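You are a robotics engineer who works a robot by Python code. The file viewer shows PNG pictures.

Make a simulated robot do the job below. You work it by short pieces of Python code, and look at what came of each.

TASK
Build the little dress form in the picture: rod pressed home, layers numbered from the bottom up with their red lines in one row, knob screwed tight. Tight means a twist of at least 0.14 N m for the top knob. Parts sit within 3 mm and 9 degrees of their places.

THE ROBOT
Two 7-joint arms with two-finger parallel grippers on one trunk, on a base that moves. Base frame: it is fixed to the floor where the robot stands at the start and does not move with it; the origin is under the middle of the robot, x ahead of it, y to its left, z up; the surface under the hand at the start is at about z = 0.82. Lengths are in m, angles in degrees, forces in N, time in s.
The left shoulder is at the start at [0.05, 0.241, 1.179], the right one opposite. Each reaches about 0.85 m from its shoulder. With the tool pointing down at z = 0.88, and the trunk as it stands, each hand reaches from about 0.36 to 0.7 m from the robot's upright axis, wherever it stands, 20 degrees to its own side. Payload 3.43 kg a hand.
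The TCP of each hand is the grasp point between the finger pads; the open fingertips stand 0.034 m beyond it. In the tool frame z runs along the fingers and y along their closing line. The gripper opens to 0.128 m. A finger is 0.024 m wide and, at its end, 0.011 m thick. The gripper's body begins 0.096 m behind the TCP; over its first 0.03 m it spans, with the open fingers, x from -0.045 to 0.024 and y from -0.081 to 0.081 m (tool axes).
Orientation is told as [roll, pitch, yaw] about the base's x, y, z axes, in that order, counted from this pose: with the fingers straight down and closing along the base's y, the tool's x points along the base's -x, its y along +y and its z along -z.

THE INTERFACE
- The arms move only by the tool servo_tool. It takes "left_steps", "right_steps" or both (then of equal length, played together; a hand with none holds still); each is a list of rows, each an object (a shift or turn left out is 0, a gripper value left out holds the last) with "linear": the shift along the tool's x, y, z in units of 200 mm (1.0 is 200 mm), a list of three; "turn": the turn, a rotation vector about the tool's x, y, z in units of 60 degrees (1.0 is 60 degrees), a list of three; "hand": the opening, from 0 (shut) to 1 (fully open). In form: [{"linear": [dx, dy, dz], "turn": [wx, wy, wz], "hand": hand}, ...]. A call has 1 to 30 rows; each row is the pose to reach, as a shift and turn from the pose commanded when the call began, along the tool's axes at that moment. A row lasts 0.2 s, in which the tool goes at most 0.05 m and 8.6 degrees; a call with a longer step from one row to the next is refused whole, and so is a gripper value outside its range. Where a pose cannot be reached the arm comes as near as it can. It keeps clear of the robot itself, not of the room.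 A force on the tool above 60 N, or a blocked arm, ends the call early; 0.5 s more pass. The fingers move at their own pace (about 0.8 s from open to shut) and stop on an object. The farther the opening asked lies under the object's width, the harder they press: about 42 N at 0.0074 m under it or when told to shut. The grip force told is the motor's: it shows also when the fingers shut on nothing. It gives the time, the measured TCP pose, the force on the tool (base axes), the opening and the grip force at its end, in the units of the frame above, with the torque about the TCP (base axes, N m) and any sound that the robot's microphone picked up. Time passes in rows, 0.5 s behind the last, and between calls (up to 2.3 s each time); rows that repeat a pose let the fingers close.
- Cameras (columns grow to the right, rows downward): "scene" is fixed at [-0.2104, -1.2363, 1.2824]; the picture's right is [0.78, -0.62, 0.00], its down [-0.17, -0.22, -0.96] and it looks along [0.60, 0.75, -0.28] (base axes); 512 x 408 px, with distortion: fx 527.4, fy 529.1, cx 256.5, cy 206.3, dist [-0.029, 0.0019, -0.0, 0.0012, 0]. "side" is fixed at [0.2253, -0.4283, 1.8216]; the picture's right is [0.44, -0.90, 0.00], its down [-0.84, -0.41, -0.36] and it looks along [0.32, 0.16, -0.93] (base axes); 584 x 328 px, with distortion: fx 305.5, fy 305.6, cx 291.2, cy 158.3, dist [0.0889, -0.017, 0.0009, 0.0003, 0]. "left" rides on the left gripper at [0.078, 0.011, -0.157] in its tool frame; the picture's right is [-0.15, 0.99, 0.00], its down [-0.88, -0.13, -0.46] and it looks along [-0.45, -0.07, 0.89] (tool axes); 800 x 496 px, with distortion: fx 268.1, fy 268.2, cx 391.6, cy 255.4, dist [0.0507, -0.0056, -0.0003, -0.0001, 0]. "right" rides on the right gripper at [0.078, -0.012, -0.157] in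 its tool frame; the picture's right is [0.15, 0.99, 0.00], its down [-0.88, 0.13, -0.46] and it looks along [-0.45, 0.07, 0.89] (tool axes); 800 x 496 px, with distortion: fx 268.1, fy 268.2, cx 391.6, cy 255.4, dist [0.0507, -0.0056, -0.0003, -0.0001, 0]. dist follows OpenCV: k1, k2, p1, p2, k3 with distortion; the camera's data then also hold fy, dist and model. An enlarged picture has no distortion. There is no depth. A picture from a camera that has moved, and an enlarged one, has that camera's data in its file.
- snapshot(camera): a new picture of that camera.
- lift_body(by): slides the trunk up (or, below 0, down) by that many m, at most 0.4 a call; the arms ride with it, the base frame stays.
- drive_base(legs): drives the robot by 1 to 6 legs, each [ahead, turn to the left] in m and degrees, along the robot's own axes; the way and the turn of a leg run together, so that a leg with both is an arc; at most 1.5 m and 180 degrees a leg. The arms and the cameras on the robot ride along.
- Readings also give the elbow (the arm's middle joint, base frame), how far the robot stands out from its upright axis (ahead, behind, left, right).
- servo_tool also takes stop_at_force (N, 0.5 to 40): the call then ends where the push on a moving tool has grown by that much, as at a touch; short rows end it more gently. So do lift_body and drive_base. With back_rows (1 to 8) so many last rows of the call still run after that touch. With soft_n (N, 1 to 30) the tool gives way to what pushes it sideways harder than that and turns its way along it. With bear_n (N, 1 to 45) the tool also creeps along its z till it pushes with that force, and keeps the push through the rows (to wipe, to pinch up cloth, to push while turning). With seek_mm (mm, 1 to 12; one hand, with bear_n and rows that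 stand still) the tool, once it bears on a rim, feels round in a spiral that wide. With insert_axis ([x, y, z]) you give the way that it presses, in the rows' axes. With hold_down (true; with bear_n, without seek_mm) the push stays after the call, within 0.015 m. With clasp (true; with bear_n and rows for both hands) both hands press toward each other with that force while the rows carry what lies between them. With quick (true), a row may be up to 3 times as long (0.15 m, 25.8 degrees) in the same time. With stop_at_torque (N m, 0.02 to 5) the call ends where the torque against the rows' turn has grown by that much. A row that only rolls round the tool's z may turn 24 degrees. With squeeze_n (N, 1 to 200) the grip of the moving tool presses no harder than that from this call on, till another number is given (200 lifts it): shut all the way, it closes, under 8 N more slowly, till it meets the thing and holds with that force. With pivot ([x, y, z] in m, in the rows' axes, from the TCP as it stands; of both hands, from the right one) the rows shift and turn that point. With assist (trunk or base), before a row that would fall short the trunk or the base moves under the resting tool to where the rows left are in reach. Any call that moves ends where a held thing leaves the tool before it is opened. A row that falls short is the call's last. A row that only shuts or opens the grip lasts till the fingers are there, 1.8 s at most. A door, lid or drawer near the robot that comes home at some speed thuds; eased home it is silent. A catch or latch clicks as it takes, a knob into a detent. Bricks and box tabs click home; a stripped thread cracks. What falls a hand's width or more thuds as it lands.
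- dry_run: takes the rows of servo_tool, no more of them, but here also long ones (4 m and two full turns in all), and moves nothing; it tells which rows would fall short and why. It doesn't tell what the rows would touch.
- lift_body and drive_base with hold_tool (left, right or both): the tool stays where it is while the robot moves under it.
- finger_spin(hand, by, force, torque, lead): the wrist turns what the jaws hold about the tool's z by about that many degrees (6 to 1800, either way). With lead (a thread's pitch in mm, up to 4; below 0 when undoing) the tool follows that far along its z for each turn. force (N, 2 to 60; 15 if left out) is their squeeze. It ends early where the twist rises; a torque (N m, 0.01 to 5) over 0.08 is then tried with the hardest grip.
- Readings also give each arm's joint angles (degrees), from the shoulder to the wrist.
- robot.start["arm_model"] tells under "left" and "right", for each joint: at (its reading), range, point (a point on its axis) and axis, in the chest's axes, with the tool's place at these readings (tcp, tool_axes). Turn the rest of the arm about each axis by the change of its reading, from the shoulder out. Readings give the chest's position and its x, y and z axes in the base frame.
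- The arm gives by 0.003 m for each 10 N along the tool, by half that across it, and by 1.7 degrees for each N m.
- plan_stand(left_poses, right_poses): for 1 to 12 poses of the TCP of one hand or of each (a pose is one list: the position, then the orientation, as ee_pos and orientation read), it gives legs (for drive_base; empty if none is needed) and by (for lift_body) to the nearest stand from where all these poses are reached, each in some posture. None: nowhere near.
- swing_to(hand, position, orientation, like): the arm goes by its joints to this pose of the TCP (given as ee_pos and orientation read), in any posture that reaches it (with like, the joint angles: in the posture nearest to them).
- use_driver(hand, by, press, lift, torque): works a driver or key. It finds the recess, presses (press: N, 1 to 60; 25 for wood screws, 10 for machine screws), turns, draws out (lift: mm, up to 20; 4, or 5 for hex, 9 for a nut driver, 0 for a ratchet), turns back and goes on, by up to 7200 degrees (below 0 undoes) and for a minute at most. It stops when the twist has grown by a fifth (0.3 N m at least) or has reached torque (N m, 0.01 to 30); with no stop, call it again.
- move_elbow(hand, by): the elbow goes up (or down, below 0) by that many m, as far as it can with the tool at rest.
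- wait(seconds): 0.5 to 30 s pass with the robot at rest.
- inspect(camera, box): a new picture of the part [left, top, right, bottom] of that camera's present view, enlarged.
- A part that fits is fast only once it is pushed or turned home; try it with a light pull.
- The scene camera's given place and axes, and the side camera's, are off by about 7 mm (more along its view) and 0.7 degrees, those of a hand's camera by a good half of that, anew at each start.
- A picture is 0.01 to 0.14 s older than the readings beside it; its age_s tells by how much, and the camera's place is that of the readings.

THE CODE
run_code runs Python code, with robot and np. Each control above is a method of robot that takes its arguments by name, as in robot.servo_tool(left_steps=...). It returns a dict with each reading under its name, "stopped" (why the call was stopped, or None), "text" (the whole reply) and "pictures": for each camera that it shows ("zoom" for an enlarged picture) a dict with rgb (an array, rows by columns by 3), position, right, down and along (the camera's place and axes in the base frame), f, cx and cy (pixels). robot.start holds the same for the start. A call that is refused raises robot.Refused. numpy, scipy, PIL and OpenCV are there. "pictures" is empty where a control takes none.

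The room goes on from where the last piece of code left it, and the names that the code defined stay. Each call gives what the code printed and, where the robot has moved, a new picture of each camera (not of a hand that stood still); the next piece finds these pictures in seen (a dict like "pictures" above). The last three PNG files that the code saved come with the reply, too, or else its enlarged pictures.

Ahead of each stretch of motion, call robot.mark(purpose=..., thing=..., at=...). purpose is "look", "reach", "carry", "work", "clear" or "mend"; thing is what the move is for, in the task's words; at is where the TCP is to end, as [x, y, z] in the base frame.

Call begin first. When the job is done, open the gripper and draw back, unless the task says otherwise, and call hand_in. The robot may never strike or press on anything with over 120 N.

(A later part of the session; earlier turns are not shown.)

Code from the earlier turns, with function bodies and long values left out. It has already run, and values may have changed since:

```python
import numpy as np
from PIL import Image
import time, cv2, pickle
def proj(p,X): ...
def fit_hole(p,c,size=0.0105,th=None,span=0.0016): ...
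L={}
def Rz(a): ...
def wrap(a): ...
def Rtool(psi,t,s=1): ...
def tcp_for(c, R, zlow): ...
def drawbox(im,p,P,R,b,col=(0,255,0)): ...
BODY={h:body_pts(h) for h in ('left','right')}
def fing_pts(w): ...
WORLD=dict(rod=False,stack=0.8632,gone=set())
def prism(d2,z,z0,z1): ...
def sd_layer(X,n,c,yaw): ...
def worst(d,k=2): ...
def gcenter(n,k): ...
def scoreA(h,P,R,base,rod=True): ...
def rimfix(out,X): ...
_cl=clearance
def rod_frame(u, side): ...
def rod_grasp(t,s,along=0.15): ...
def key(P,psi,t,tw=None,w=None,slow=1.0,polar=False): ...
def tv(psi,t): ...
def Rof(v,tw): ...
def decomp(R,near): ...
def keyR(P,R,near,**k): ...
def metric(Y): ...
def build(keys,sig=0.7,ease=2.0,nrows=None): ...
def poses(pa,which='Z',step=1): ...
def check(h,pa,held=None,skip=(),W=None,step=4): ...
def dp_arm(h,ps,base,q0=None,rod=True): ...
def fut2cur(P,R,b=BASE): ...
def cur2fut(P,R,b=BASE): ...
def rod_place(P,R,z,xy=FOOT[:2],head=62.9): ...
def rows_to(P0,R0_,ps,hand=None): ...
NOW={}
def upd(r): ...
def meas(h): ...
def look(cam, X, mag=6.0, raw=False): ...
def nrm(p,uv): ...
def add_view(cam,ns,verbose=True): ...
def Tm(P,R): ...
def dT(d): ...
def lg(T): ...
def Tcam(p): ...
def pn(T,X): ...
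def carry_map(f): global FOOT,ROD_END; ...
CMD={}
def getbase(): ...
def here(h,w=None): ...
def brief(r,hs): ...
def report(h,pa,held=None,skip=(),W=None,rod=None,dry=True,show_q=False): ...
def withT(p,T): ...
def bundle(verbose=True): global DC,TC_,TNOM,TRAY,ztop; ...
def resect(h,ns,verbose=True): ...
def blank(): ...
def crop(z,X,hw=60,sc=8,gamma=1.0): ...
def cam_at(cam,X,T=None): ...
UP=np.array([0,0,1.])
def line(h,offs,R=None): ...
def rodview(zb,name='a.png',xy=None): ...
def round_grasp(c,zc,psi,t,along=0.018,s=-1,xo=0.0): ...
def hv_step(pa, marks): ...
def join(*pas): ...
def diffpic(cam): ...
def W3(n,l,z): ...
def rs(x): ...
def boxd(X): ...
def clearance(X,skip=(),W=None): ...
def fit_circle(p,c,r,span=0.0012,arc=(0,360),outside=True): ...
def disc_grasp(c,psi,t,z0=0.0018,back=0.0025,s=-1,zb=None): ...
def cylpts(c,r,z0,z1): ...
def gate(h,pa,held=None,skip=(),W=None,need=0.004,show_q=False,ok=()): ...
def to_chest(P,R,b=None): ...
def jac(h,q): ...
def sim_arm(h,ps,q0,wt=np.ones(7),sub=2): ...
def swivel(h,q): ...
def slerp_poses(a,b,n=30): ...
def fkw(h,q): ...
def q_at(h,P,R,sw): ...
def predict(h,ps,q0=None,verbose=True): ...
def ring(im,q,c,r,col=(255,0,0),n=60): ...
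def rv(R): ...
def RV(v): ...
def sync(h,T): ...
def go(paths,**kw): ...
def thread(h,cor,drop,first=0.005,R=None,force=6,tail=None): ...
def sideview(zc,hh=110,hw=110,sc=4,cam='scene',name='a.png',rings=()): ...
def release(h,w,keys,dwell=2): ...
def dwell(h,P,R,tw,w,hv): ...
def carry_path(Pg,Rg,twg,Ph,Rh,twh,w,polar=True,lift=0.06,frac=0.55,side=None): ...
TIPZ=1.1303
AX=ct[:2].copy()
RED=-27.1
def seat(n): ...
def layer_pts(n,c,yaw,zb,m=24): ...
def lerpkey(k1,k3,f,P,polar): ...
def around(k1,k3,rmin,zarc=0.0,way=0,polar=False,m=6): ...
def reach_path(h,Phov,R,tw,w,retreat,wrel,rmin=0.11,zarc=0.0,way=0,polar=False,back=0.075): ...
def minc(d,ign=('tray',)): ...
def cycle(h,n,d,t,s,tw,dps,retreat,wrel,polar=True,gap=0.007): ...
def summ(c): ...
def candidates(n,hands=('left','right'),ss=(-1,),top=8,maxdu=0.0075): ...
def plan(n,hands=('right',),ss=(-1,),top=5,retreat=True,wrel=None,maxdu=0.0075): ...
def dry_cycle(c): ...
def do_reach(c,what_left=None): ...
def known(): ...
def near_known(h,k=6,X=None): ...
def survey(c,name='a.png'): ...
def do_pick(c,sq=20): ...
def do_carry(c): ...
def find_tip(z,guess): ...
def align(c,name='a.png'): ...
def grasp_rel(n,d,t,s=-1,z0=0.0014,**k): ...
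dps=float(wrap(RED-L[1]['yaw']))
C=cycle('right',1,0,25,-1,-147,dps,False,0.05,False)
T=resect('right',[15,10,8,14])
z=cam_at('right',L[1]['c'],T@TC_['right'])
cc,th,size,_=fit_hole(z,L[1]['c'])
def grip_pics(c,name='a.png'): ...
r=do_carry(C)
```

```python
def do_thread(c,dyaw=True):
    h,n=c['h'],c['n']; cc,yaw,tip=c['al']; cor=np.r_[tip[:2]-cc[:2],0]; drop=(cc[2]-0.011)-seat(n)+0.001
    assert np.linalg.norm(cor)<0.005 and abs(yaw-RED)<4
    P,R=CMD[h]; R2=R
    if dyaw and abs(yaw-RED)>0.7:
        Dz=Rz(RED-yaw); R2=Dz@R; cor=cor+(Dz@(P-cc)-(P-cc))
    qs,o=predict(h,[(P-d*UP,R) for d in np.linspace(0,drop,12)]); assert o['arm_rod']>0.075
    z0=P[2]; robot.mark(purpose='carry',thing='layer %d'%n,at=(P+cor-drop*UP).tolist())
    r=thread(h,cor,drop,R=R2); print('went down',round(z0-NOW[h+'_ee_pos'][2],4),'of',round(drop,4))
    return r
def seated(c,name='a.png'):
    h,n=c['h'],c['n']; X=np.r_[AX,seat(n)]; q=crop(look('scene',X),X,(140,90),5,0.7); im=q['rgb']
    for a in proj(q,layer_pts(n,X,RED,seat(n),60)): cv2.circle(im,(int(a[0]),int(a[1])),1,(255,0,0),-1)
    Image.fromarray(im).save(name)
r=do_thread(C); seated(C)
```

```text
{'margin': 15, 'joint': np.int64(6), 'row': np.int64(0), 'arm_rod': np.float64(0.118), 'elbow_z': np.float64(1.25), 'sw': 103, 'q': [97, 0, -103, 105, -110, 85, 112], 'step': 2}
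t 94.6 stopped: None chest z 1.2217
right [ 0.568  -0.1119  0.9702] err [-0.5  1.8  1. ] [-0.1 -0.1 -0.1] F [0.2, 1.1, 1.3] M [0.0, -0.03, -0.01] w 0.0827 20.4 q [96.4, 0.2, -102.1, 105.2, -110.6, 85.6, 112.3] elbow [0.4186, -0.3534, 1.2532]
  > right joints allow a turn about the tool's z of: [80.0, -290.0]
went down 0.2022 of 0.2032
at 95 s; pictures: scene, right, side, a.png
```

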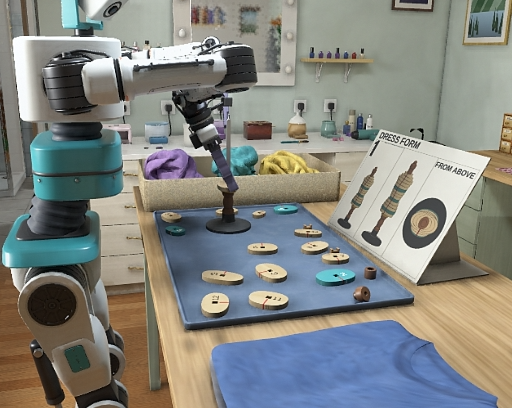

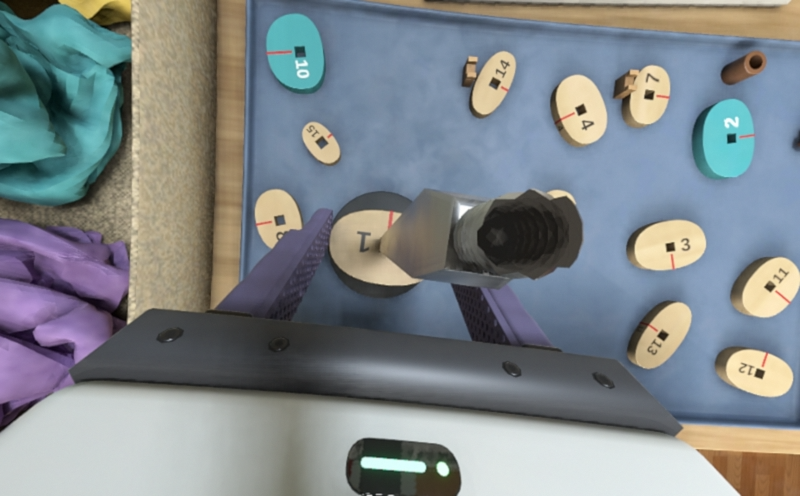

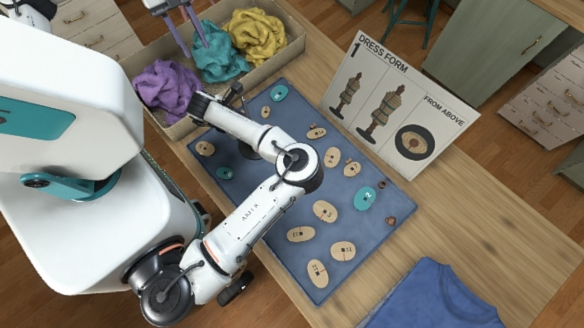

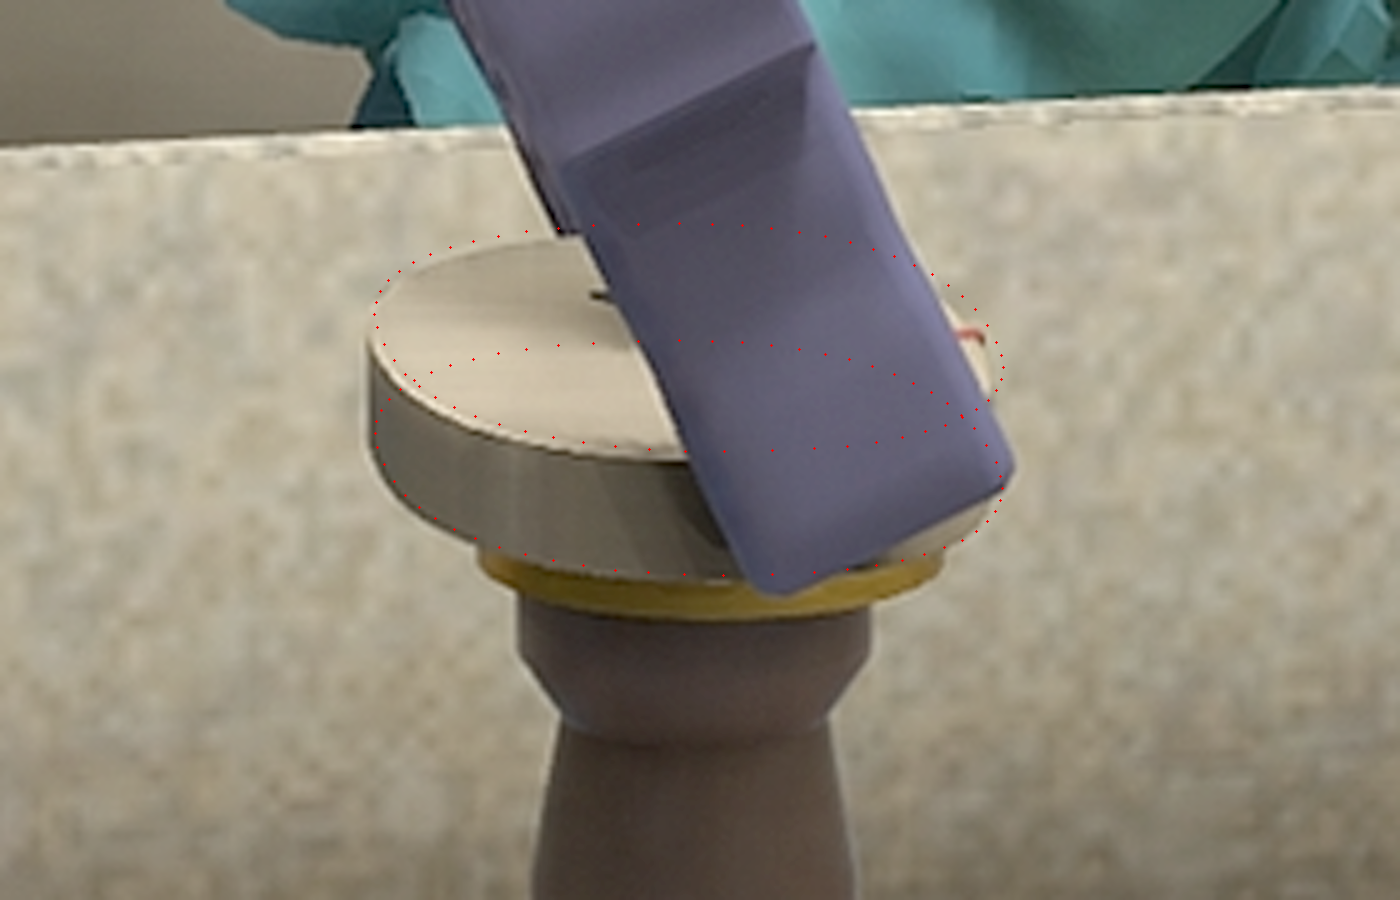

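```python
STACK0=0.9329
def candidates(n,hands=('left','right'),ss=(-1,),top=8,maxdu=None,ds=(0,90,180,270)):
    out=[]; Wp=dict(WORLD,stack=seat(n)); H_=TIPZ-seat(n)
    for d in ds:
        for s in ss:
          for t in (8,15,22,28):
            if H_>0.115 and t<(22 if s<0 else 28): continue
            P,R,w=grasp_rel(n,d,t,s); cf=None
            for h in hands:
                m1,q1=scoreA(h,P,R,getbase())
                if q1 is None or np.sort(m1)[-3]<2: continue
                R2=Rtool(RED+d,t,s); m2,q2=scoreA(h,tcp_for(AX,R2,1.14),R2,getbase(),False); m3,_=scoreA(h,tcp_for(AX,R2,seat(n)),R2,getbase(),False)
                sc=min(np.sort(m1)[-3],np.sort(m2)[-3],np.sort(m3)[-3])
                if sc<2 or abs(q2[m2.argmax(),6]-q1[m1.argmax(),6])>240: continue
                if cf is None: cf=minc(clearance(fing_pts(w)@R.T+P,(n,),Wp))*1000; cb=minc(clearance(BODY[h]@R.T+P,(n,),Wp))*1000
                if cf<2 or cb<10: continue
                out.append((round(float(min(sc,26)-2*max(0,9-cf)-0.15*t+(4 if d%180 else 0)),1),h,d,t,s,round(q1[m1.argmax(),6]),round(q2[m2.argmax(),6]),round(float(cf),1)))
    out.sort(reverse=True); res=[]; cnt={}
    for o in out:
        k=(o[1],o[2],o[4]); cnt[k]=cnt.get(k,0)+1
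        if cnt[k]<=2: res.append(o)
    return res[:top]
W0=dict(WORLD)
for n in range(2,16):
    WORLD['gone']=set(range(1,n))|{'leg','washer'}; print(n,candidates(n,ss=(-1,1),top=6))
WORLD.update(W0)
CS=plan(2,top=2,wrel=C['w']+0.014)
```

```text
2 [(26.7, 'right', 90, 22, -1, 29, -9, 27.4), (25.8, 'right', 90, 28, -1, 36, -9, 27.7), (18.7, 'right', 0, 22, -1, 124, 96, 8.2), (15.3, 'right', 0, 28, 1, -50, -79, 8.2), (15.3, 'right', 0, 28, -1, 130, 101, 8.2), (5.9, 'right', 180, 22, -1, -98, -119, 9.5)]
3 [(23.5, 'right', 90, 22, -1, 148, -9, 30.0), (17.5, 'right', 90, 28, -1, 152, -9, 30.0), (17.2, 'right', 0, 28, 1, 21, -79, 45.4), (6.3, 'right', 90, 28, 1, -25, 157, 30.0), (5.9, 'right', 180, 22, -1, 20, -119, 47.8), (-0.7, 'right', 180, 28, 1, -154, 58, 45.3)]
4 [(13.5, 'right', 0, 22, -1, -105, 96, 33.8), (-0.7, 'right', 180, 28, 1, -54, 58, 31.7), (-1.0, 'right', 0, 28, 1, 60, -79, 31.8), (-1.0, 'right', 0, 28, -1, -120, 101, 31.8)]
5 [(15.9, 'right', 90, 22, -1, -16, -9, 4.3)]
6 [(5.9, 'right', 180, 22, -1, 82, -119, 11.3), (5.8, 'left', 270, 22, -1, -138, -35, 3.5), (2.2, 'left', 90, 22, -1, 23, 156, 7.6), (-0.7, 'right', 180, 28, 1, -83, 58, 9.9), (-0.7, 'right', 180, 28, -1, 97, -122, 9.9), (-0.8, 'left', 180, 28, 1, -11, 45, 9.9)]
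7 [(18.0, 'right', 0, 22, -1, 129, 96, 13.9), (10.5, 'right', 0, 28, 1, -56, -79, 11.8), (10.5, 'right', 0, 28, -1, 124, 101, 11.8), (5.9, 'right', 180, 22, -1, -73, -119, 11.6), (-0.7, 'right', 180, 28, 1, 102, 58, 11.6), (-0.7, 'right', 180, 28, -1, -78, -122, 11.6)]
8 [(5.6, 'left', 180, 22, -1, -30, -132, 13.3)]
9 [(28.8, 'right', 90, 8, -1, -111, -11, 98.8), (27.8, 'right', 90, 15, -1, -119, -10, 98.4), (22.8, 'right', 0, 8, -1, -17, 83, 92.7), (22.6, 'right', 0, 15, -1, -22, 89, 93.0), (20.8, 'right', 0, 22, 1, 144, -84, 94.2), (18.6, 'right', 0, 28, 1, 139, -79, 95.2)]
10 [(6.7, 'left', 180, 8, 1, 123, 55, 2.9), (6.7, 'left', 180, 8, -1, -57, -125, 2.9), (1.9, 'left', 0, 8, 1, -58, -115, 4.1), (1.9, 'left', 0, 8, -1, 122, 65, 4.1), (-1.2, 'left', 180, 15, 1, 122, 51, 2.1), (-1.2, 'left', 180, 15, -1, -58, -129, 2.1)]
11 [(28.8, 'right', 90, 8, -1, 69, -11, 16.9), (25.3, 'right', 90, 15, -1, 68, -10, 15.7), (22.8, 'right', 0, 8, 1, -17, -97, 18.7), (22.6, 'right', 0, 15, 1, -13, -91, 14.9), (17.9, 'right', 180, 8, 1, 146, 72, 24.0), (17.9, 'right', 180, 8, -1, -30, -108, 24.0)]
12 [(26.7, 'right', 90, 22, -1, -71, -9, 22.6), (25.8, 'right', 90, 28, -1, -84, -9, 21.7), (17.9, 'right', 180, 8, 1, 44, 72, 10.7), (17.9, 'right', 180, 8, -1, -136, -108, 10.7), (16.3, 'right', 270, 8, 1, -41, -15, 21.1), (12.5, 'right', 180, 15, 1, 44, 65, 11.6)]
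13 [(27.8, 'right', 90, 15, -1, -102, -10, 65.6), (26.7, 'right', 90, 22, -1, -109, -9, 66.4), (17.7, 'right', 180, 8, 1, 5, 72, 43.2), (12.9, 'right', 270, 8, 1, -98, -15, 69.7), (12.5, 'right', 180, 15, 1, 10, 65, 40.7), (12.4, 'right', 0, 8, -1, -19, 83, 44.6)]
14 [(17.9, 'right', 180, 8, 1, 147, 72, 14.3), (17.9, 'right', 180, 8, -1, -29, -108, 14.3), (12.5, 'right', 180, 15, 1, 145, 65, 12.4), (12.5, 'right', 180, 15, -1, -26, -115, 12.4)]
15 [(27.8, 'left', 270, 15, -1, -99, -33, 44.5), (26.7, 'left', 270, 22, 1, 73, 142, 41.6), (26.7, 'left', 270, 22, -1, -107, -35, 41.6), (25.2, 'left', 270, 15, 1, 81, 144, 44.5), (24.8, 'left', 0, 8, -1, 11, 65, 32.1), (23.8, 'left', 0, 15, -1, 12, 73, 32.8)]
0 26.7 right d90 t22 s-1 tw-192 dps75 pol1 rows 19+16 | reach m14 j4 clr 6 rod 0.118| fing 27.4 | carry m31 j3 rod 0.118 [('held-rod', 15.6), ('rod', 19.7)]| down [('rod', 13.3)] sw 105 q [100, 19, -106, 104, -82, 54, -3]
1 25.8 right d90 t28 s-1 tw-192 dps75 pol1 rows 19+16 | reach m13 j4 clr 6 rod 0.118| fing 27.7 | carry m27 j3 rod 0.135 [('held-rod', 15.3), ('rod', 19.7)]| down [('rod', 24.0)] sw 108 q [102, 23, -110, 108, -81, 45, -5]
at 95 s; pictures: none, as the robot has not moved
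```

```python
def clearance(X,skip=(),W=None):
    W=W or WORLD; o=rimfix(_cl(X,skip,W),X); o['box']=boxd(X).min()
    if 'stack' in o:
        near=X[(np.linalg.norm(X[:,:2]-AX,axis=1)<0.08)&(X[:,2]<W['stack']+0.03)]
        if len(near): o['stack']=min([prism(sd_layer(near,k,AX,RED),near[:,2],seat(k),seat(k+1)).min() for k in L if seat(k+1)<W['stack']+0.002]+[0.03])
    return o
C=cycle('right',2,90,24,-1,CS[0]['tw'],CS[0]['dps'],True,0.098,True); print(summ(C)); print(worst(check('right',C['a'],W=dict(WORLD,stack=seat(2))),4), dry_cycle(C))
if C['ca']>0.004: r=do_reach(C); survey(C)
```

```text
right d90 t24 s-1 tw-192 dps75 pol1 rows 19+16 | reach m14 j4 clr 9 rod 0.118| fing 27.5 | carry m30 j3 rod 0.123 [('held-rod', 15.3), ('rod', 19.7)]| down [('rod', 18.0)] sw 106 q [101, 20, -107, 106, -82, 51, -3]
[('stack', 6.0), ('rod', 11.9), (2, 21.5), ('knob', 26.1)] every row is in reach
t 99.5 stopped: None chest z 1.2225
right [ 0.5484 -0.5309  0.8929] err [0.9 0.4 2.1] [ 0.   0.2 -0. ] F [0.3, 1.0, 0.2] M [0.01, 0.0, 0.02] w 0.0727 0.1 q [92.7, 60.9, -114.5, 97.1, -105.3, 47.0, 33.4] elbow [0.1808, -0.556, 1.223]
  > right joints allow a turn about the tool's z of: [140.0, -210.0]
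resect [2, 7, 4, 9, 14] res 1.4 true-cmd [-0.1 -0.   1.3] [ 0.03  0.13 -0.06]
layer 2 offset [0. 0. 0.] dyaw -0.11 size 10.79 width 0.0727 wanted 0.073
at 99 s; pictures: scene, right, side, a.png
```

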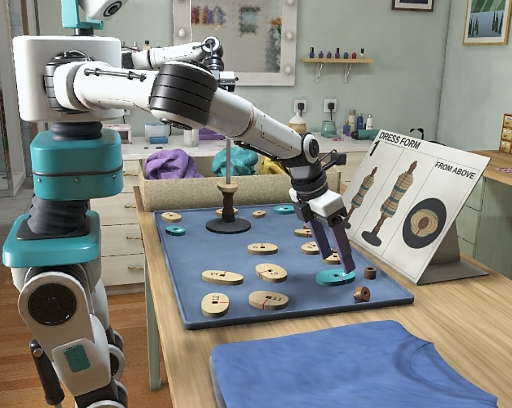

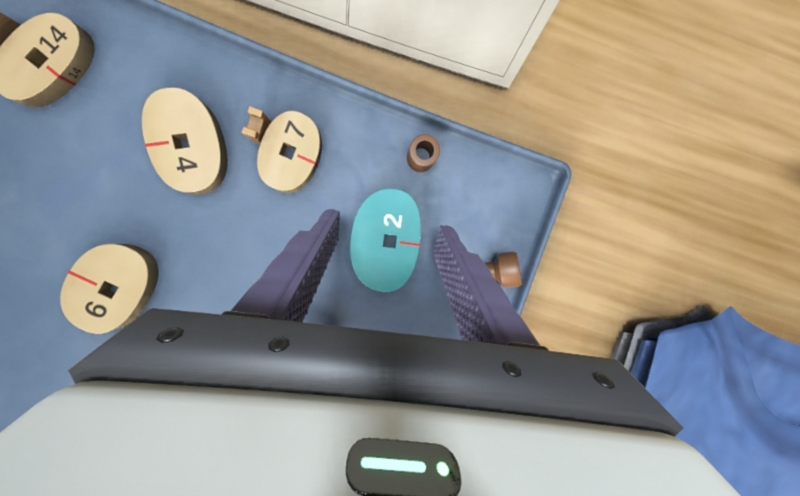

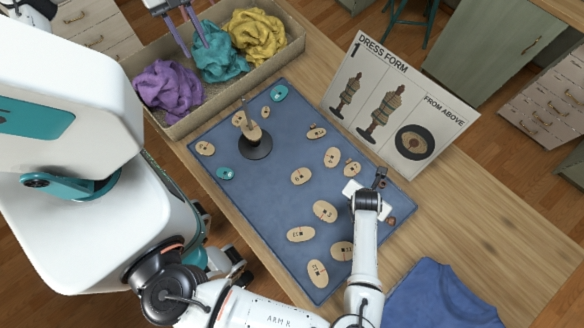

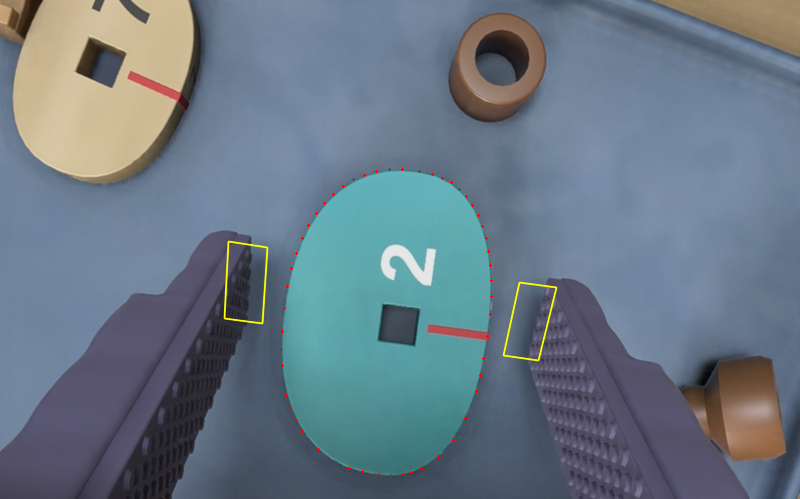

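```python
if do_pick(C):
    r=do_carry(C)
    if not r['stopped']: align(C)
```

```text
t 102.4 stopped: None chest z 1.2221
right [ 0.5468 -0.5305  0.8613] err [-0.7  0.8  0.5] [ 0.   0.2 -0. ] F [-0.1, -0.1, -0.5] M [0.0, 0.05, 0.01] w 0.0579 20.3 q [90.2, 58.6, -117.3, 94.7, -107.5, 42.4, 35.5] elbow [0.19, -0.5552, 1.2131]
  > right joints allow a turn about the tool's z of: [140.0, -210.0]
mean force [0.17, 0.02, -0.12]
resect [7, 4, 9] res 0.8 true-cmd [ 0.8  1.3 -0.5] [ 0.04  0.09 -0.04]
moved by grip [0.2 1.4 0. ] -0.0
16 [('tray', 0.9), ('held-rod', 14.8), ('rod', 19.5)] every row is in reach
t 106.0 stopped: None chest z 1.2228
right [ 0.5672 -0.1216  1.1733] err [ 0.2 -1.2  1.1] [-0.1  0.1 -0.3] F [-1.0, 0.2, 0.7] M [0.0, -0.01, 0.01] w 0.0579 19.9 q [116.0, 20.6, -90.7, 96.7, -61.2, 71.9, -8.4] elbow [0.3368, -0.4382, 1.3508]
  > right joints allow a turn about the tool's z of: [230.0, -170.0]
resect [15, 5] res 0.7 true-cmd [ 0.2 -1.1  0. ] [-0.04  0.11 -0.21]
hole [ 0.5735 -0.1166  1.1463] vs expected [-0.   0.1  0. ] yaw -27.6 size 10.96 | tip-AX [ 0.  -0.3] 89261 | tip-hole [-0.1  0.7]
at 106 s; pictures: scene, right, side, a.png
```

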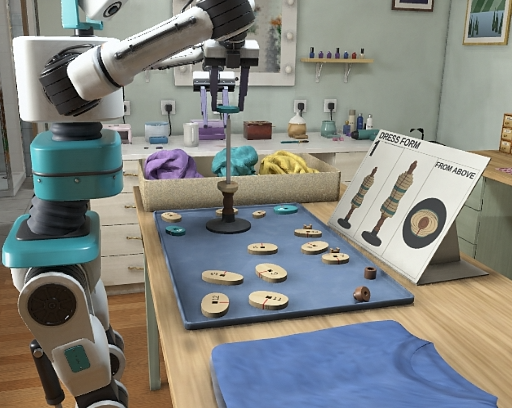

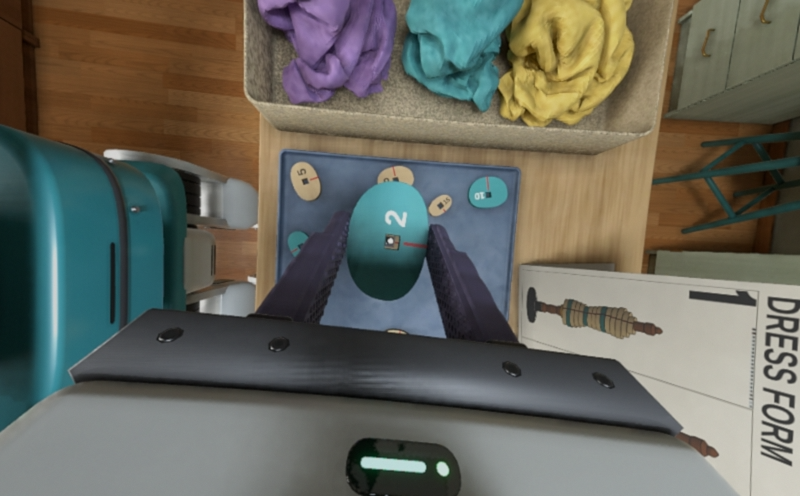

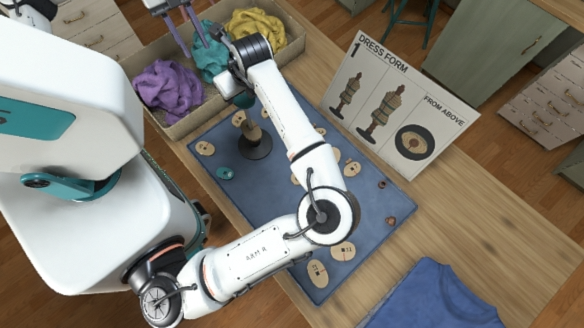

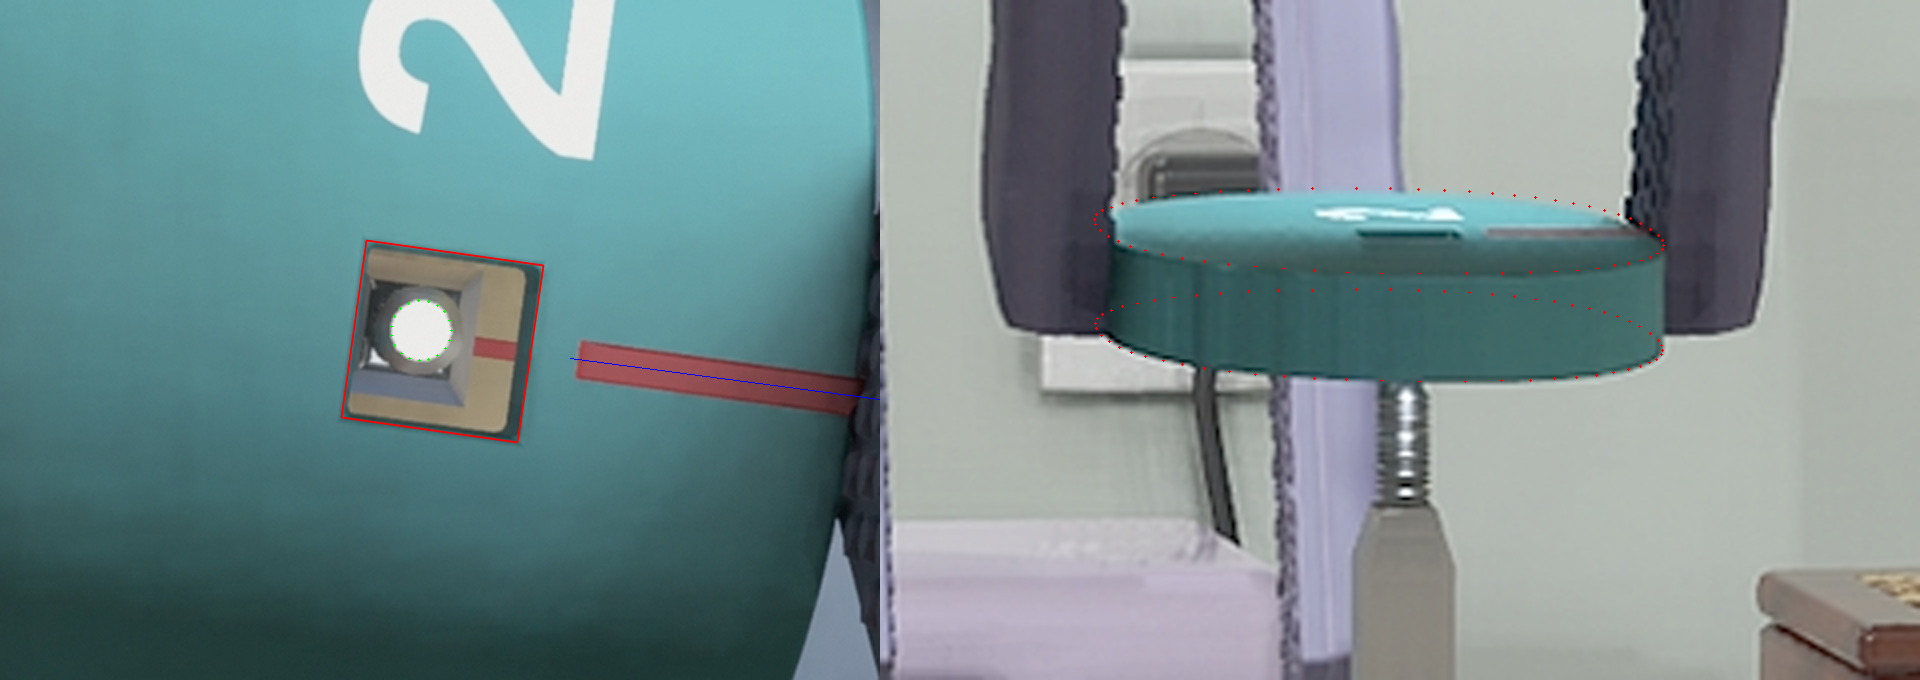

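```python
r=do_thread(C); seated(C)
CS=plan(3,top=2,wrel=C['w']+0.014)
```

```text
{'margin': 39, 'joint': np.int64(4), 'row': np.int64(9), 'arm_rod': np.float64(0.122), 'elbow_z': np.float64(1.27), 'sw': 105, 'q': [100, 21, -106, 105, -83, 51, -3], 'step': 2}
t 114.5 stopped: None chest z 1.2227
right [ 0.5675 -0.1211  0.9811] err [ 0.5 -0.3  1.3] [-0.  -0.  -0.1] F [1.0, 1.3, 1.1] M [0.04, -0.06, -0.03] w 0.0579 19.8 q [100.4, 20.3, -106.5, 105.2, -82.4, 51.3, -3.1] elbow [0.3636, -0.4502, 1.2727]
  > right joints allow a turn about the tool's z of: [230.0, -170.0]
went down 0.1911 of 0.1924
0 23.5 right d90 t22 s-1 tw-280 dps162 pol1 rows 28+25 | reach m13 j4 clr 9 rod 0.122| fing 30.0 | carry m15 j4 rod 0.125 [('held-rod', 15.7), ('rod', 19.7)]| down [('rod', 13.3)] sw 100 q [97, 20, -100, 104, -84, 59, -2]
1 17.6 right d90 t28 s-1 tw-280 dps162 pol1 rows 28+25 | reach m10 j4 clr 9 rod 0.122| fing 30.0 | carry m10 j4 rod 0.140 [('held-rod', 15.7), ('rod', 19.7)]| down [('rod', 24.5)] sw 99 q [96, 25, -101, 108, -86, 53, -4]
2 17.6 right d90 t28 s-1 tw-280 dps162 pol0 rows 28+26 | reach m10 j4 clr 9 rod 0.122| fing 30.0 | carry m18 j7 rod 0.140 [('held-rod', 13.8), ('rod', 19.7)]| down [('rod', 24.5)] sw 89 q [87, 26, -91, 108, -92, 61, -4]
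at 115 s; pictures: scene, right, side, a.png
```

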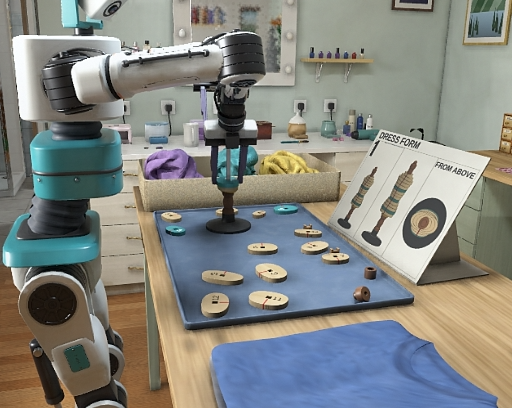

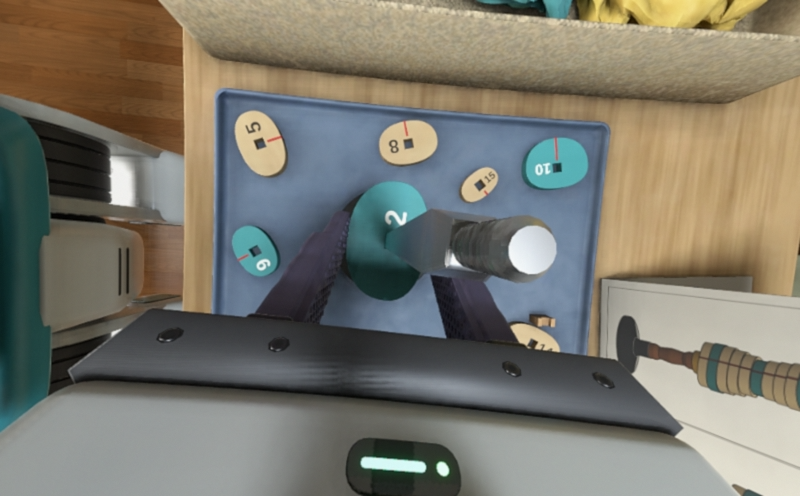

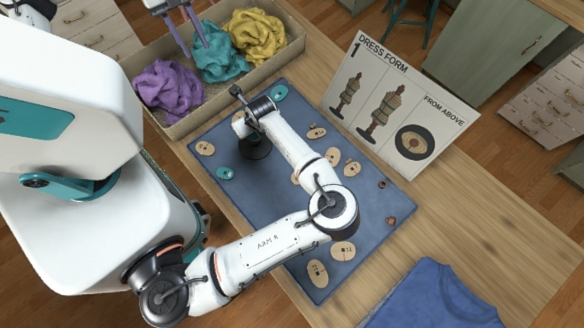

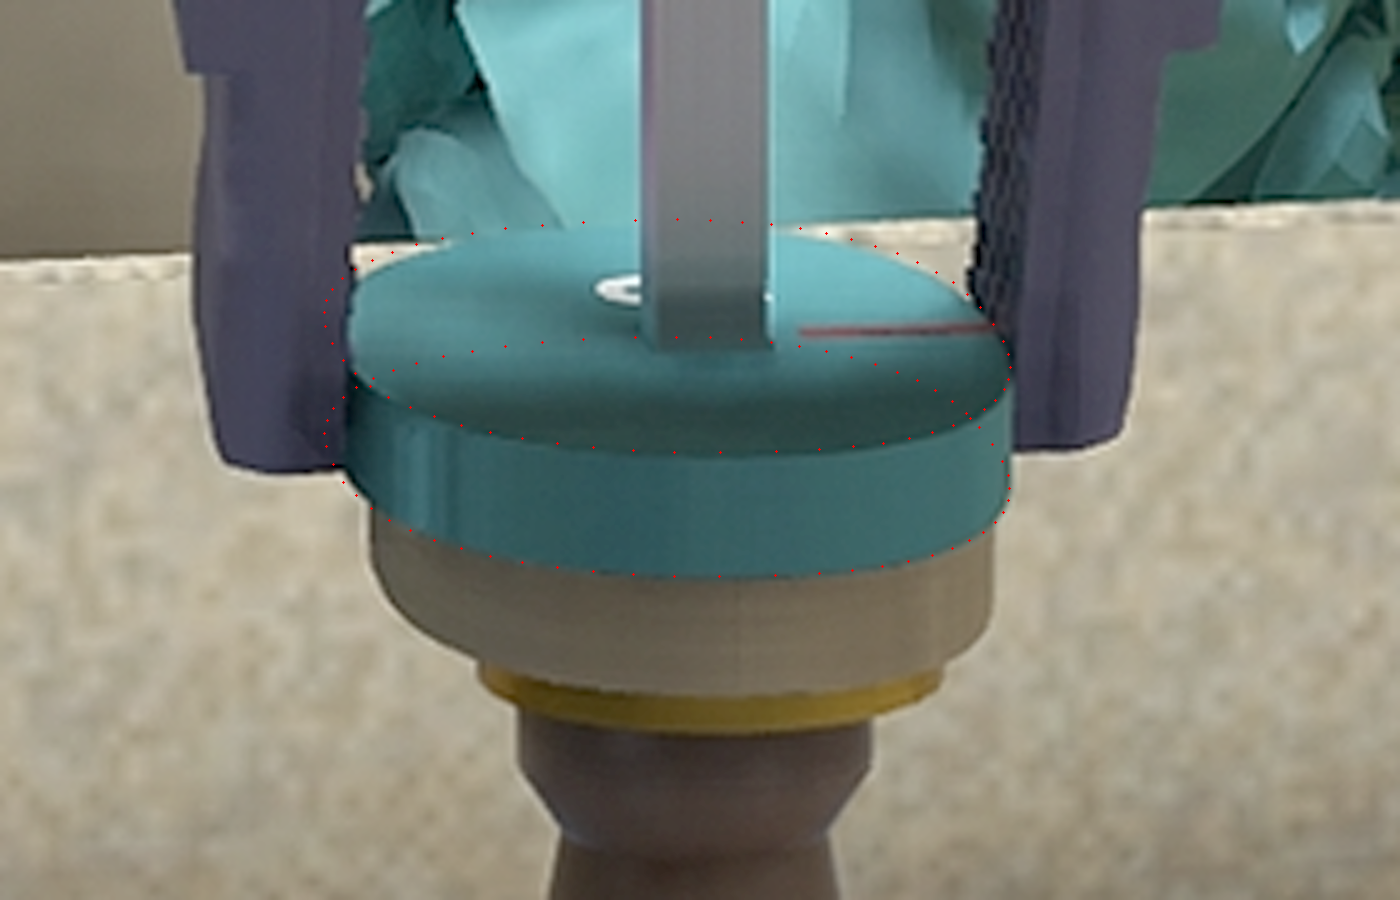

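```python
C=CS[0]; d=dry_cycle(C); print(d)
if d=='every row is in reach': r=do_reach(C); survey(C)
```

```text
every row is in reach
t 120.9 stopped: None chest z 1.2225
right [ 0.4609 -0.4299  0.8915] err [-0.8 -1.4  0.7] [ 0.1  0.2 -0. ] F [-0.3, 0.3, 0.5] M [-0.03, -0.01, 0.01] w 0.0709 0.0 q [94.6, 42.5, -117.2, 110.7, -107.6, 84.8, 148.8] elbow [0.2722, -0.5271, 1.2355]
  > right joints allow a turn about the tool's z of: [20.0, -320.0]
resect [3, 13, 11, 7, 12] res 6.7 true-cmd [ 0.2 -1.  -0.1] [ 0.05  0.16 -0.06]
layer 3 offset [0.1 0.  0. ] dyaw 0.02 size 10.67 width 0.0709 wanted 0.071
at 121 s; pictures: scene, right, side, a.png
```

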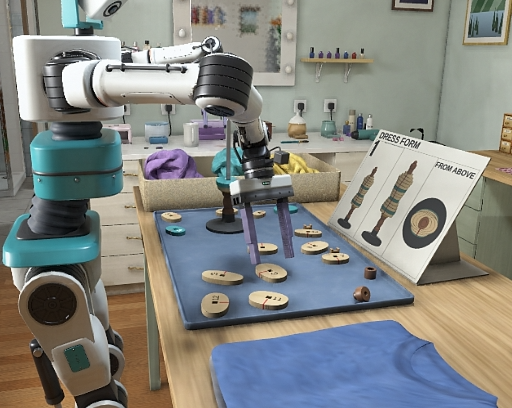

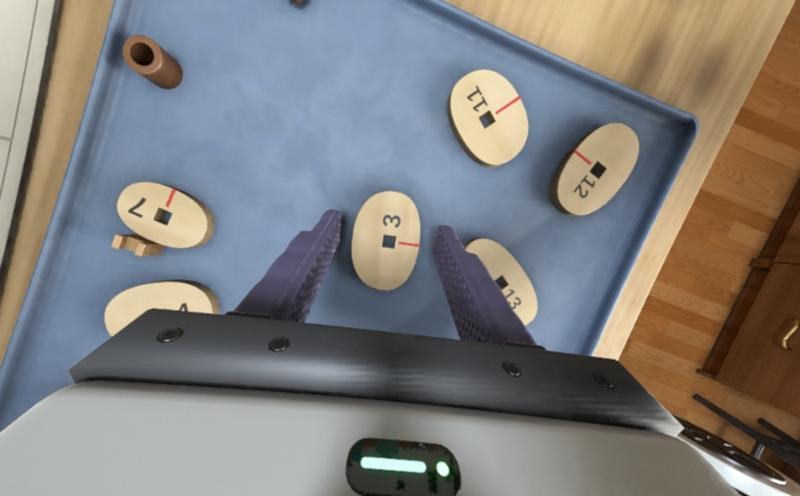

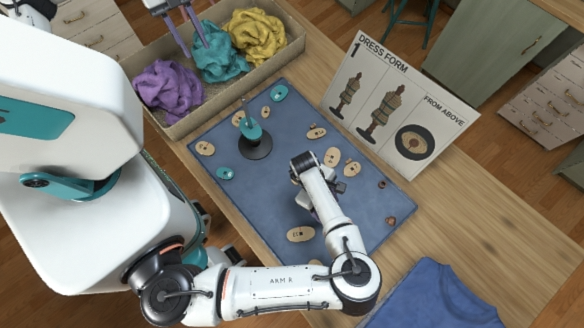

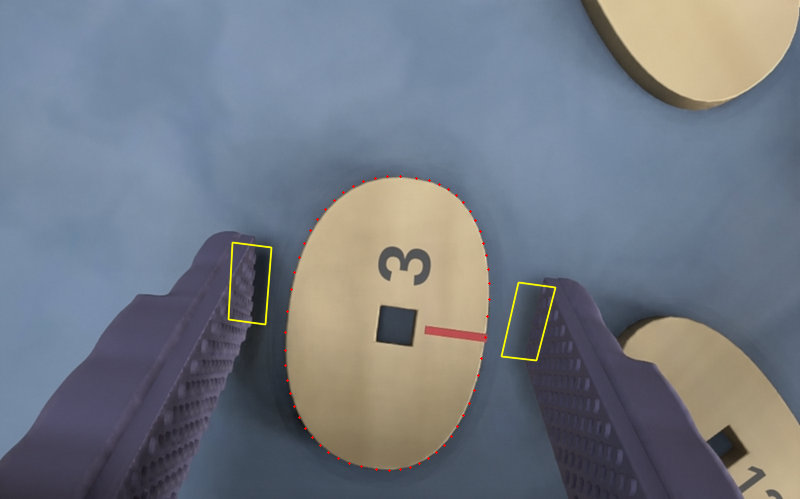

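```python
def aligned(c):
    cc,yaw,tip=c['al']; return abs(yaw-RED)<2.5 and np.linalg.norm(tip[:2]-AX)<0.002 and np.linalg.norm(tip[:2]-cc[:2])<0.004 and abs(cc[2]-0.016-TIPZ)<0.003
def finish(c):
    if not do_pick(c): print('PICK DOUBTFUL'); return False
    r=do_carry(c)
    if r['stopped']: return False
    align(c,'b.png')
    if not aligned(c): print('NOT ALIGNED'); return False
    r=do_thread(c); seated(c); return True
if finish(C): CS=plan(4,top=2,wrel=C['w']+0.014)
```

```text
t 124.2 stopped: None chest z 1.2248
right [ 0.4601 -0.4279  0.861 ] err [-1.6  0.6  0.2] [0.1 0.1 0.1] F [-0.1, 0.6, -0.2] M [-0.02, 0.02, 0.0] w 0.056 20.8 q [91.4, 40.7, -119.4, 108.4, -110.4, 81.5, 150.4] elbow [0.2843, -0.5216, 1.2206]
  > right joints allow a turn about the tool's z of: [20.0, -320.0]
mean force [0.01, -0.09, 0.02]
resect [13, 11, 7, 12] res 0.7 true-cmd [-0.5  0.9 -0.6] [0.05 0.09 0.04]
moved by grip [-0.7  0.1  0. ] -0.1
25 [('tray', 0.8), ('held-rod', 15.1), ('rod', 19.6)] every row is in reach
t 129.7 stopped: None chest z 1.2217
right [ 0.5668 -0.1199  1.1723] err [-0.9  1.   0.1] [-0.1  0.2  0. ] F [-0.1, 0.3, -0.4] M [0.0, 0.0, -0.03] w 0.056 20.2 q [111.3, 18.8, -84.6, 95.5, -66.3, 78.0, -5.9] elbow [0.351, -0.4358, 1.3327]
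  > right joints allow a turn about the tool's z of: [230.0, -170.0]
resect [8, 6, 15, 5, 10] res 0.7 true-cmd [ 0.1  1.1 -0.8] [-0.01  0.   -0.02]
hole [ 0.5733 -0.1144  1.1455] vs expected [-0.2  0.   0. ] yaw -26.9 size 10.96 | tip-AX [ 0.4 -0.3] 95597 | tip-hole [ 0.5 -1.5]
{'margin': 37, 'joint': np.int64(6), 'row': np.int64(0), 'arm_rod': np.float64(0.123), 'elbow_z': np.float64(1.25), 'sw': 98, 'q': [96, 20, -99, 104, -86, 60, -2], 'step': 2}
t 137.6 stopped: None chest z 1.2245
right [ 0.5682 -0.1215  0.9928] err [-0.2 -0.3  2. ] [ 0.1  0.1 -0.2] F [-1.3, 2.6, 2.1] M [0.06, 0.07, 0.01] w 0.056 20.5 q [96.0, 20.4, -99.0, 104.0, -85.0, 60.0, -2.7] elbow [0.3636, -0.4504, 1.2512]
  > right joints allow a turn about the tool's z of: [230.0, -170.0]
went down 0.1786 of 0.1806
0 13.0 right d0 t22 s-1 tw-84 dps-123 pol1 rows 13+20 | reach m32 j4 clr 8 rod 0.124| fing 33.8 | carry m19 j2 rod 0.131 [('held-rod', 15.6), ('held-cradle0', 16.6)]| down [('rod', 11.8)] sw 127 q [118, -4, -114, 104, -89, 67, 111]
1 -1.9 right d0 t28 s-1 tw-84 dps-123 pol1 rows 13+21 | reach m29 j6 clr 8 rod 0.124| fing 31.8 | carry m17 j2 rod 0.145 [('held-rod', 15.7), ('held-cradle0', 16.6)]| down [('rod', 25.5)] sw 128 q [118, -6, -114, 108, -97, 69, 119]
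at 138 s; pictures: scene, right, side, b.png, a.png
```

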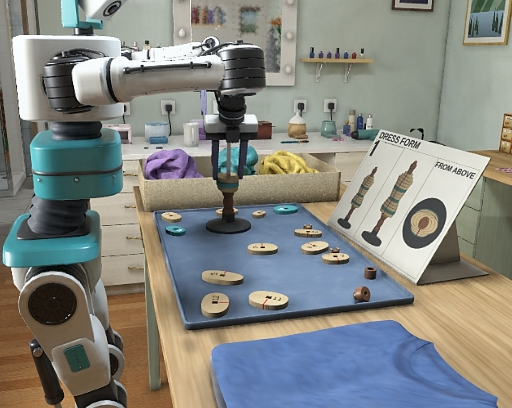

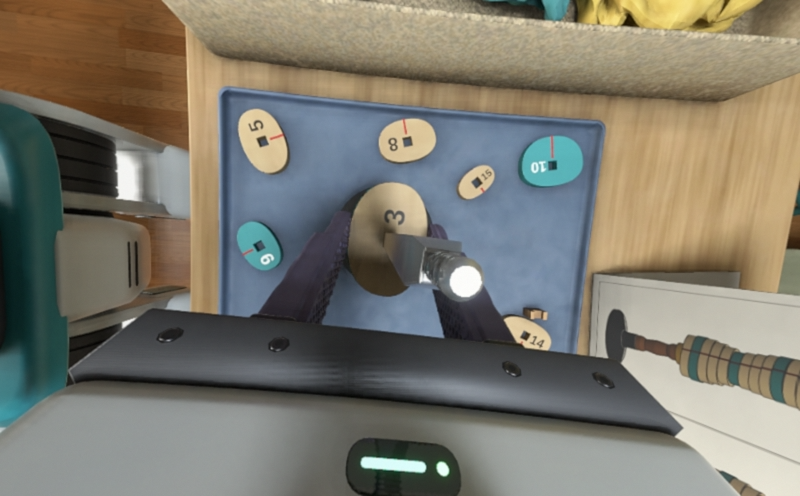

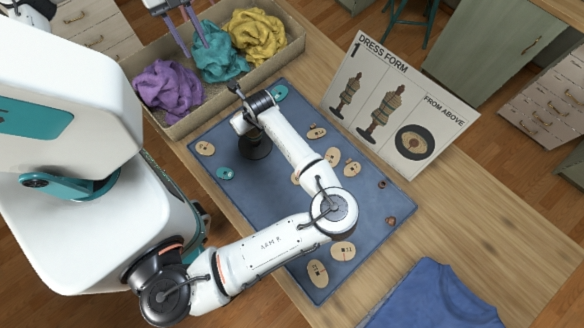

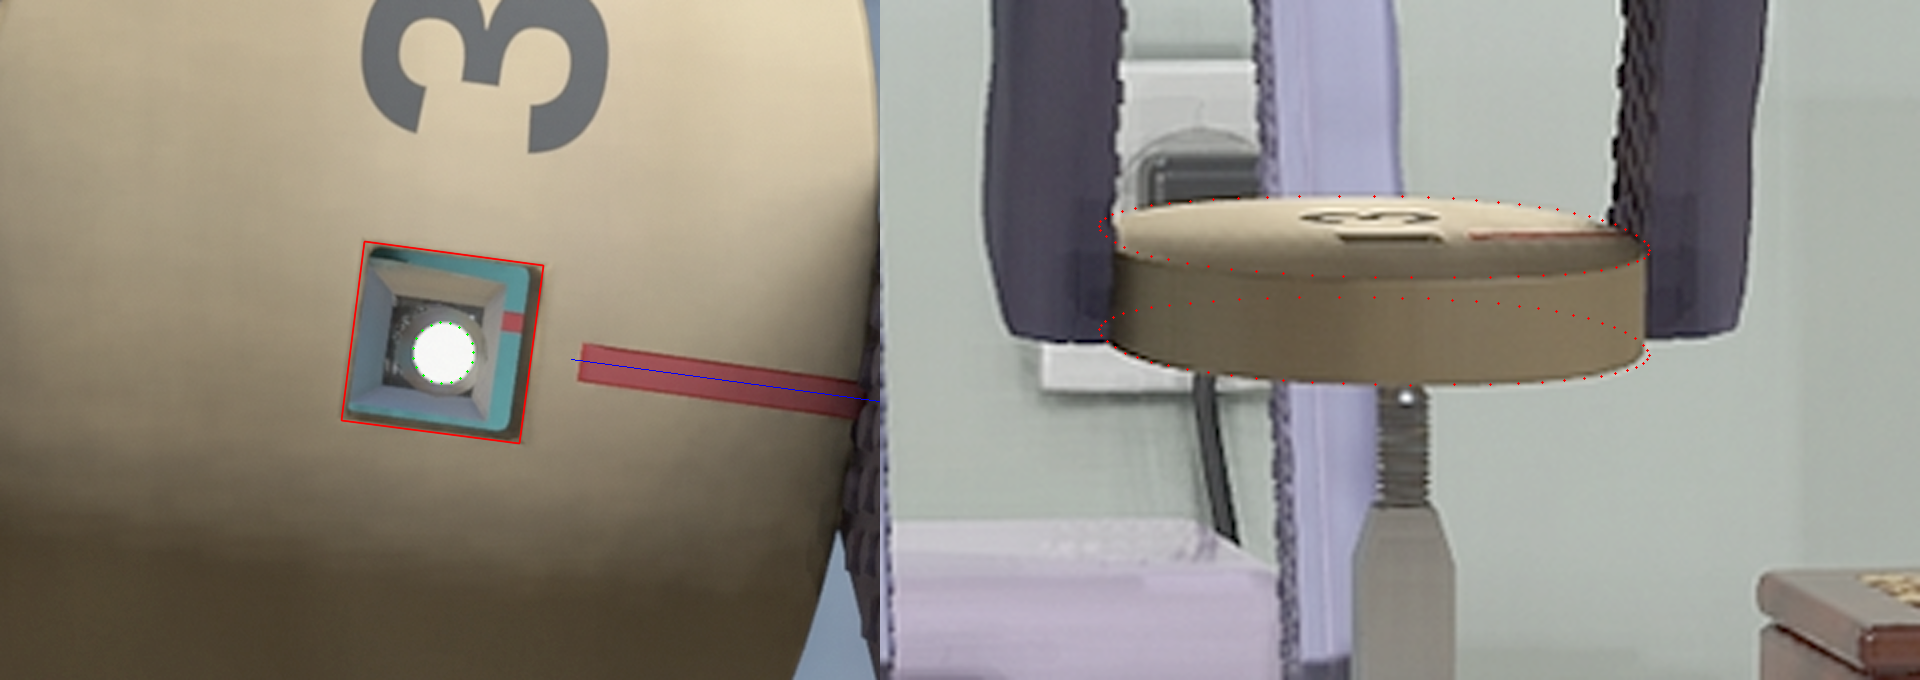

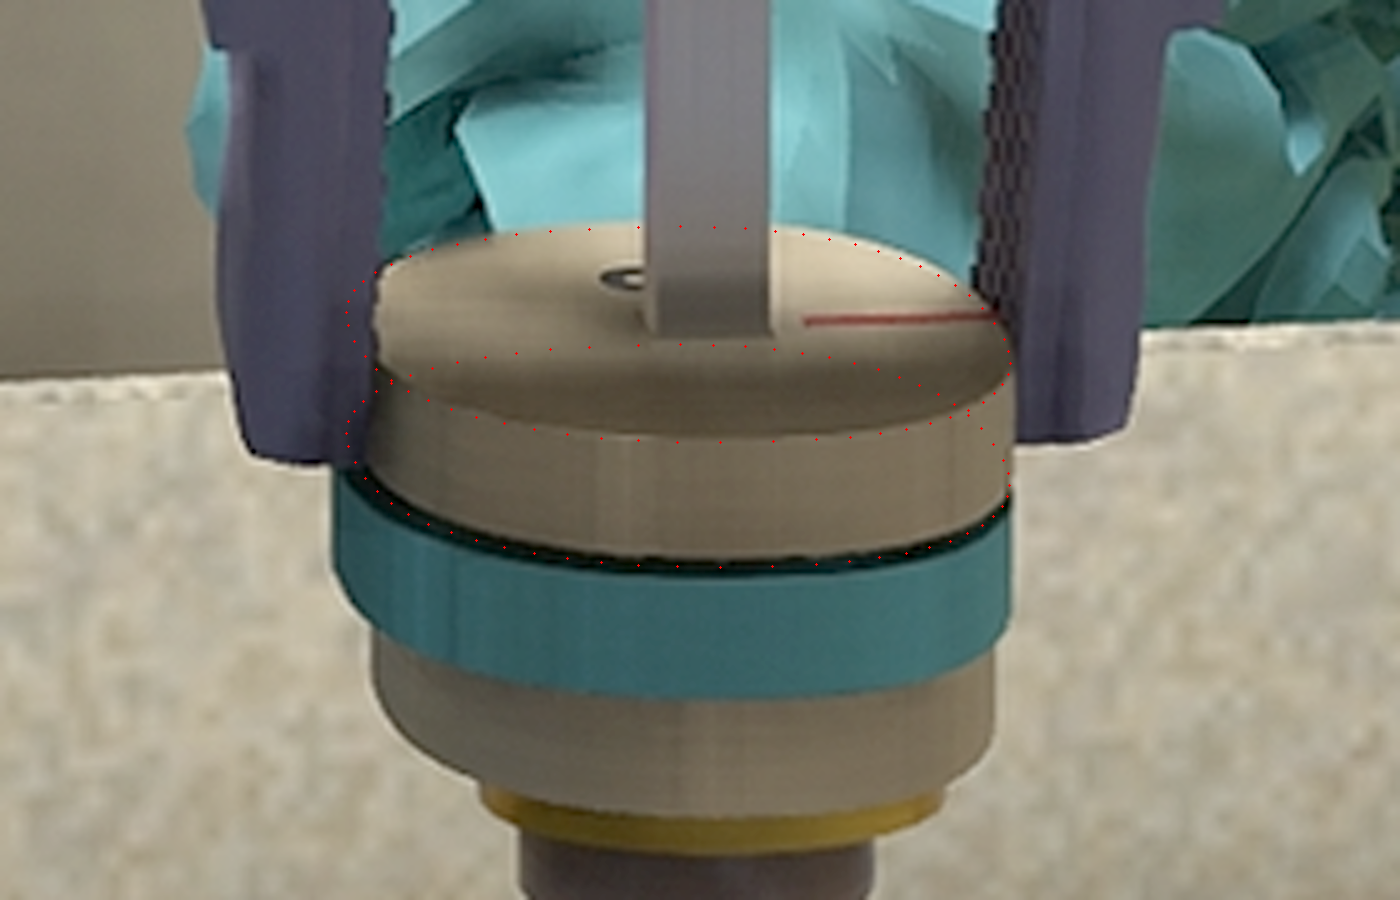

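```python
C=CS[0]; d=dry_cycle(C); print(d)
if d=='every row is in reach': r=do_reach(C); survey(C)
```

```text
every row is in reach
t 140.9 stopped: None chest z 1.2227
right [ 0.6429 -0.3851  0.8917] err [-0.5 -0.2  0.9] [ 0.1  0.3 -0.1] F [-0.2, 0.1, 0.0] M [0.05, -0.01, -0.01] w 0.092 0.0 q [80.7, 20.8, -95.1, 42.1, -67.6, 81.6, -100.8] elbow [0.3597, -0.449, 1.172]
  > right joints allow a turn about the tool's z of: [280.0, -70.0]
resect [4, 14, 9] res 0.6 true-cmd [ 0.1 -0.3 -0.1] [ 0.1   0.25 -0.11]
layer 4 offset [ 0. -0.  0.] dyaw -0.14 size 10.75 width 0.092 wanted 0.092
at 141 s; pictures: scene, right, side, a.png
```

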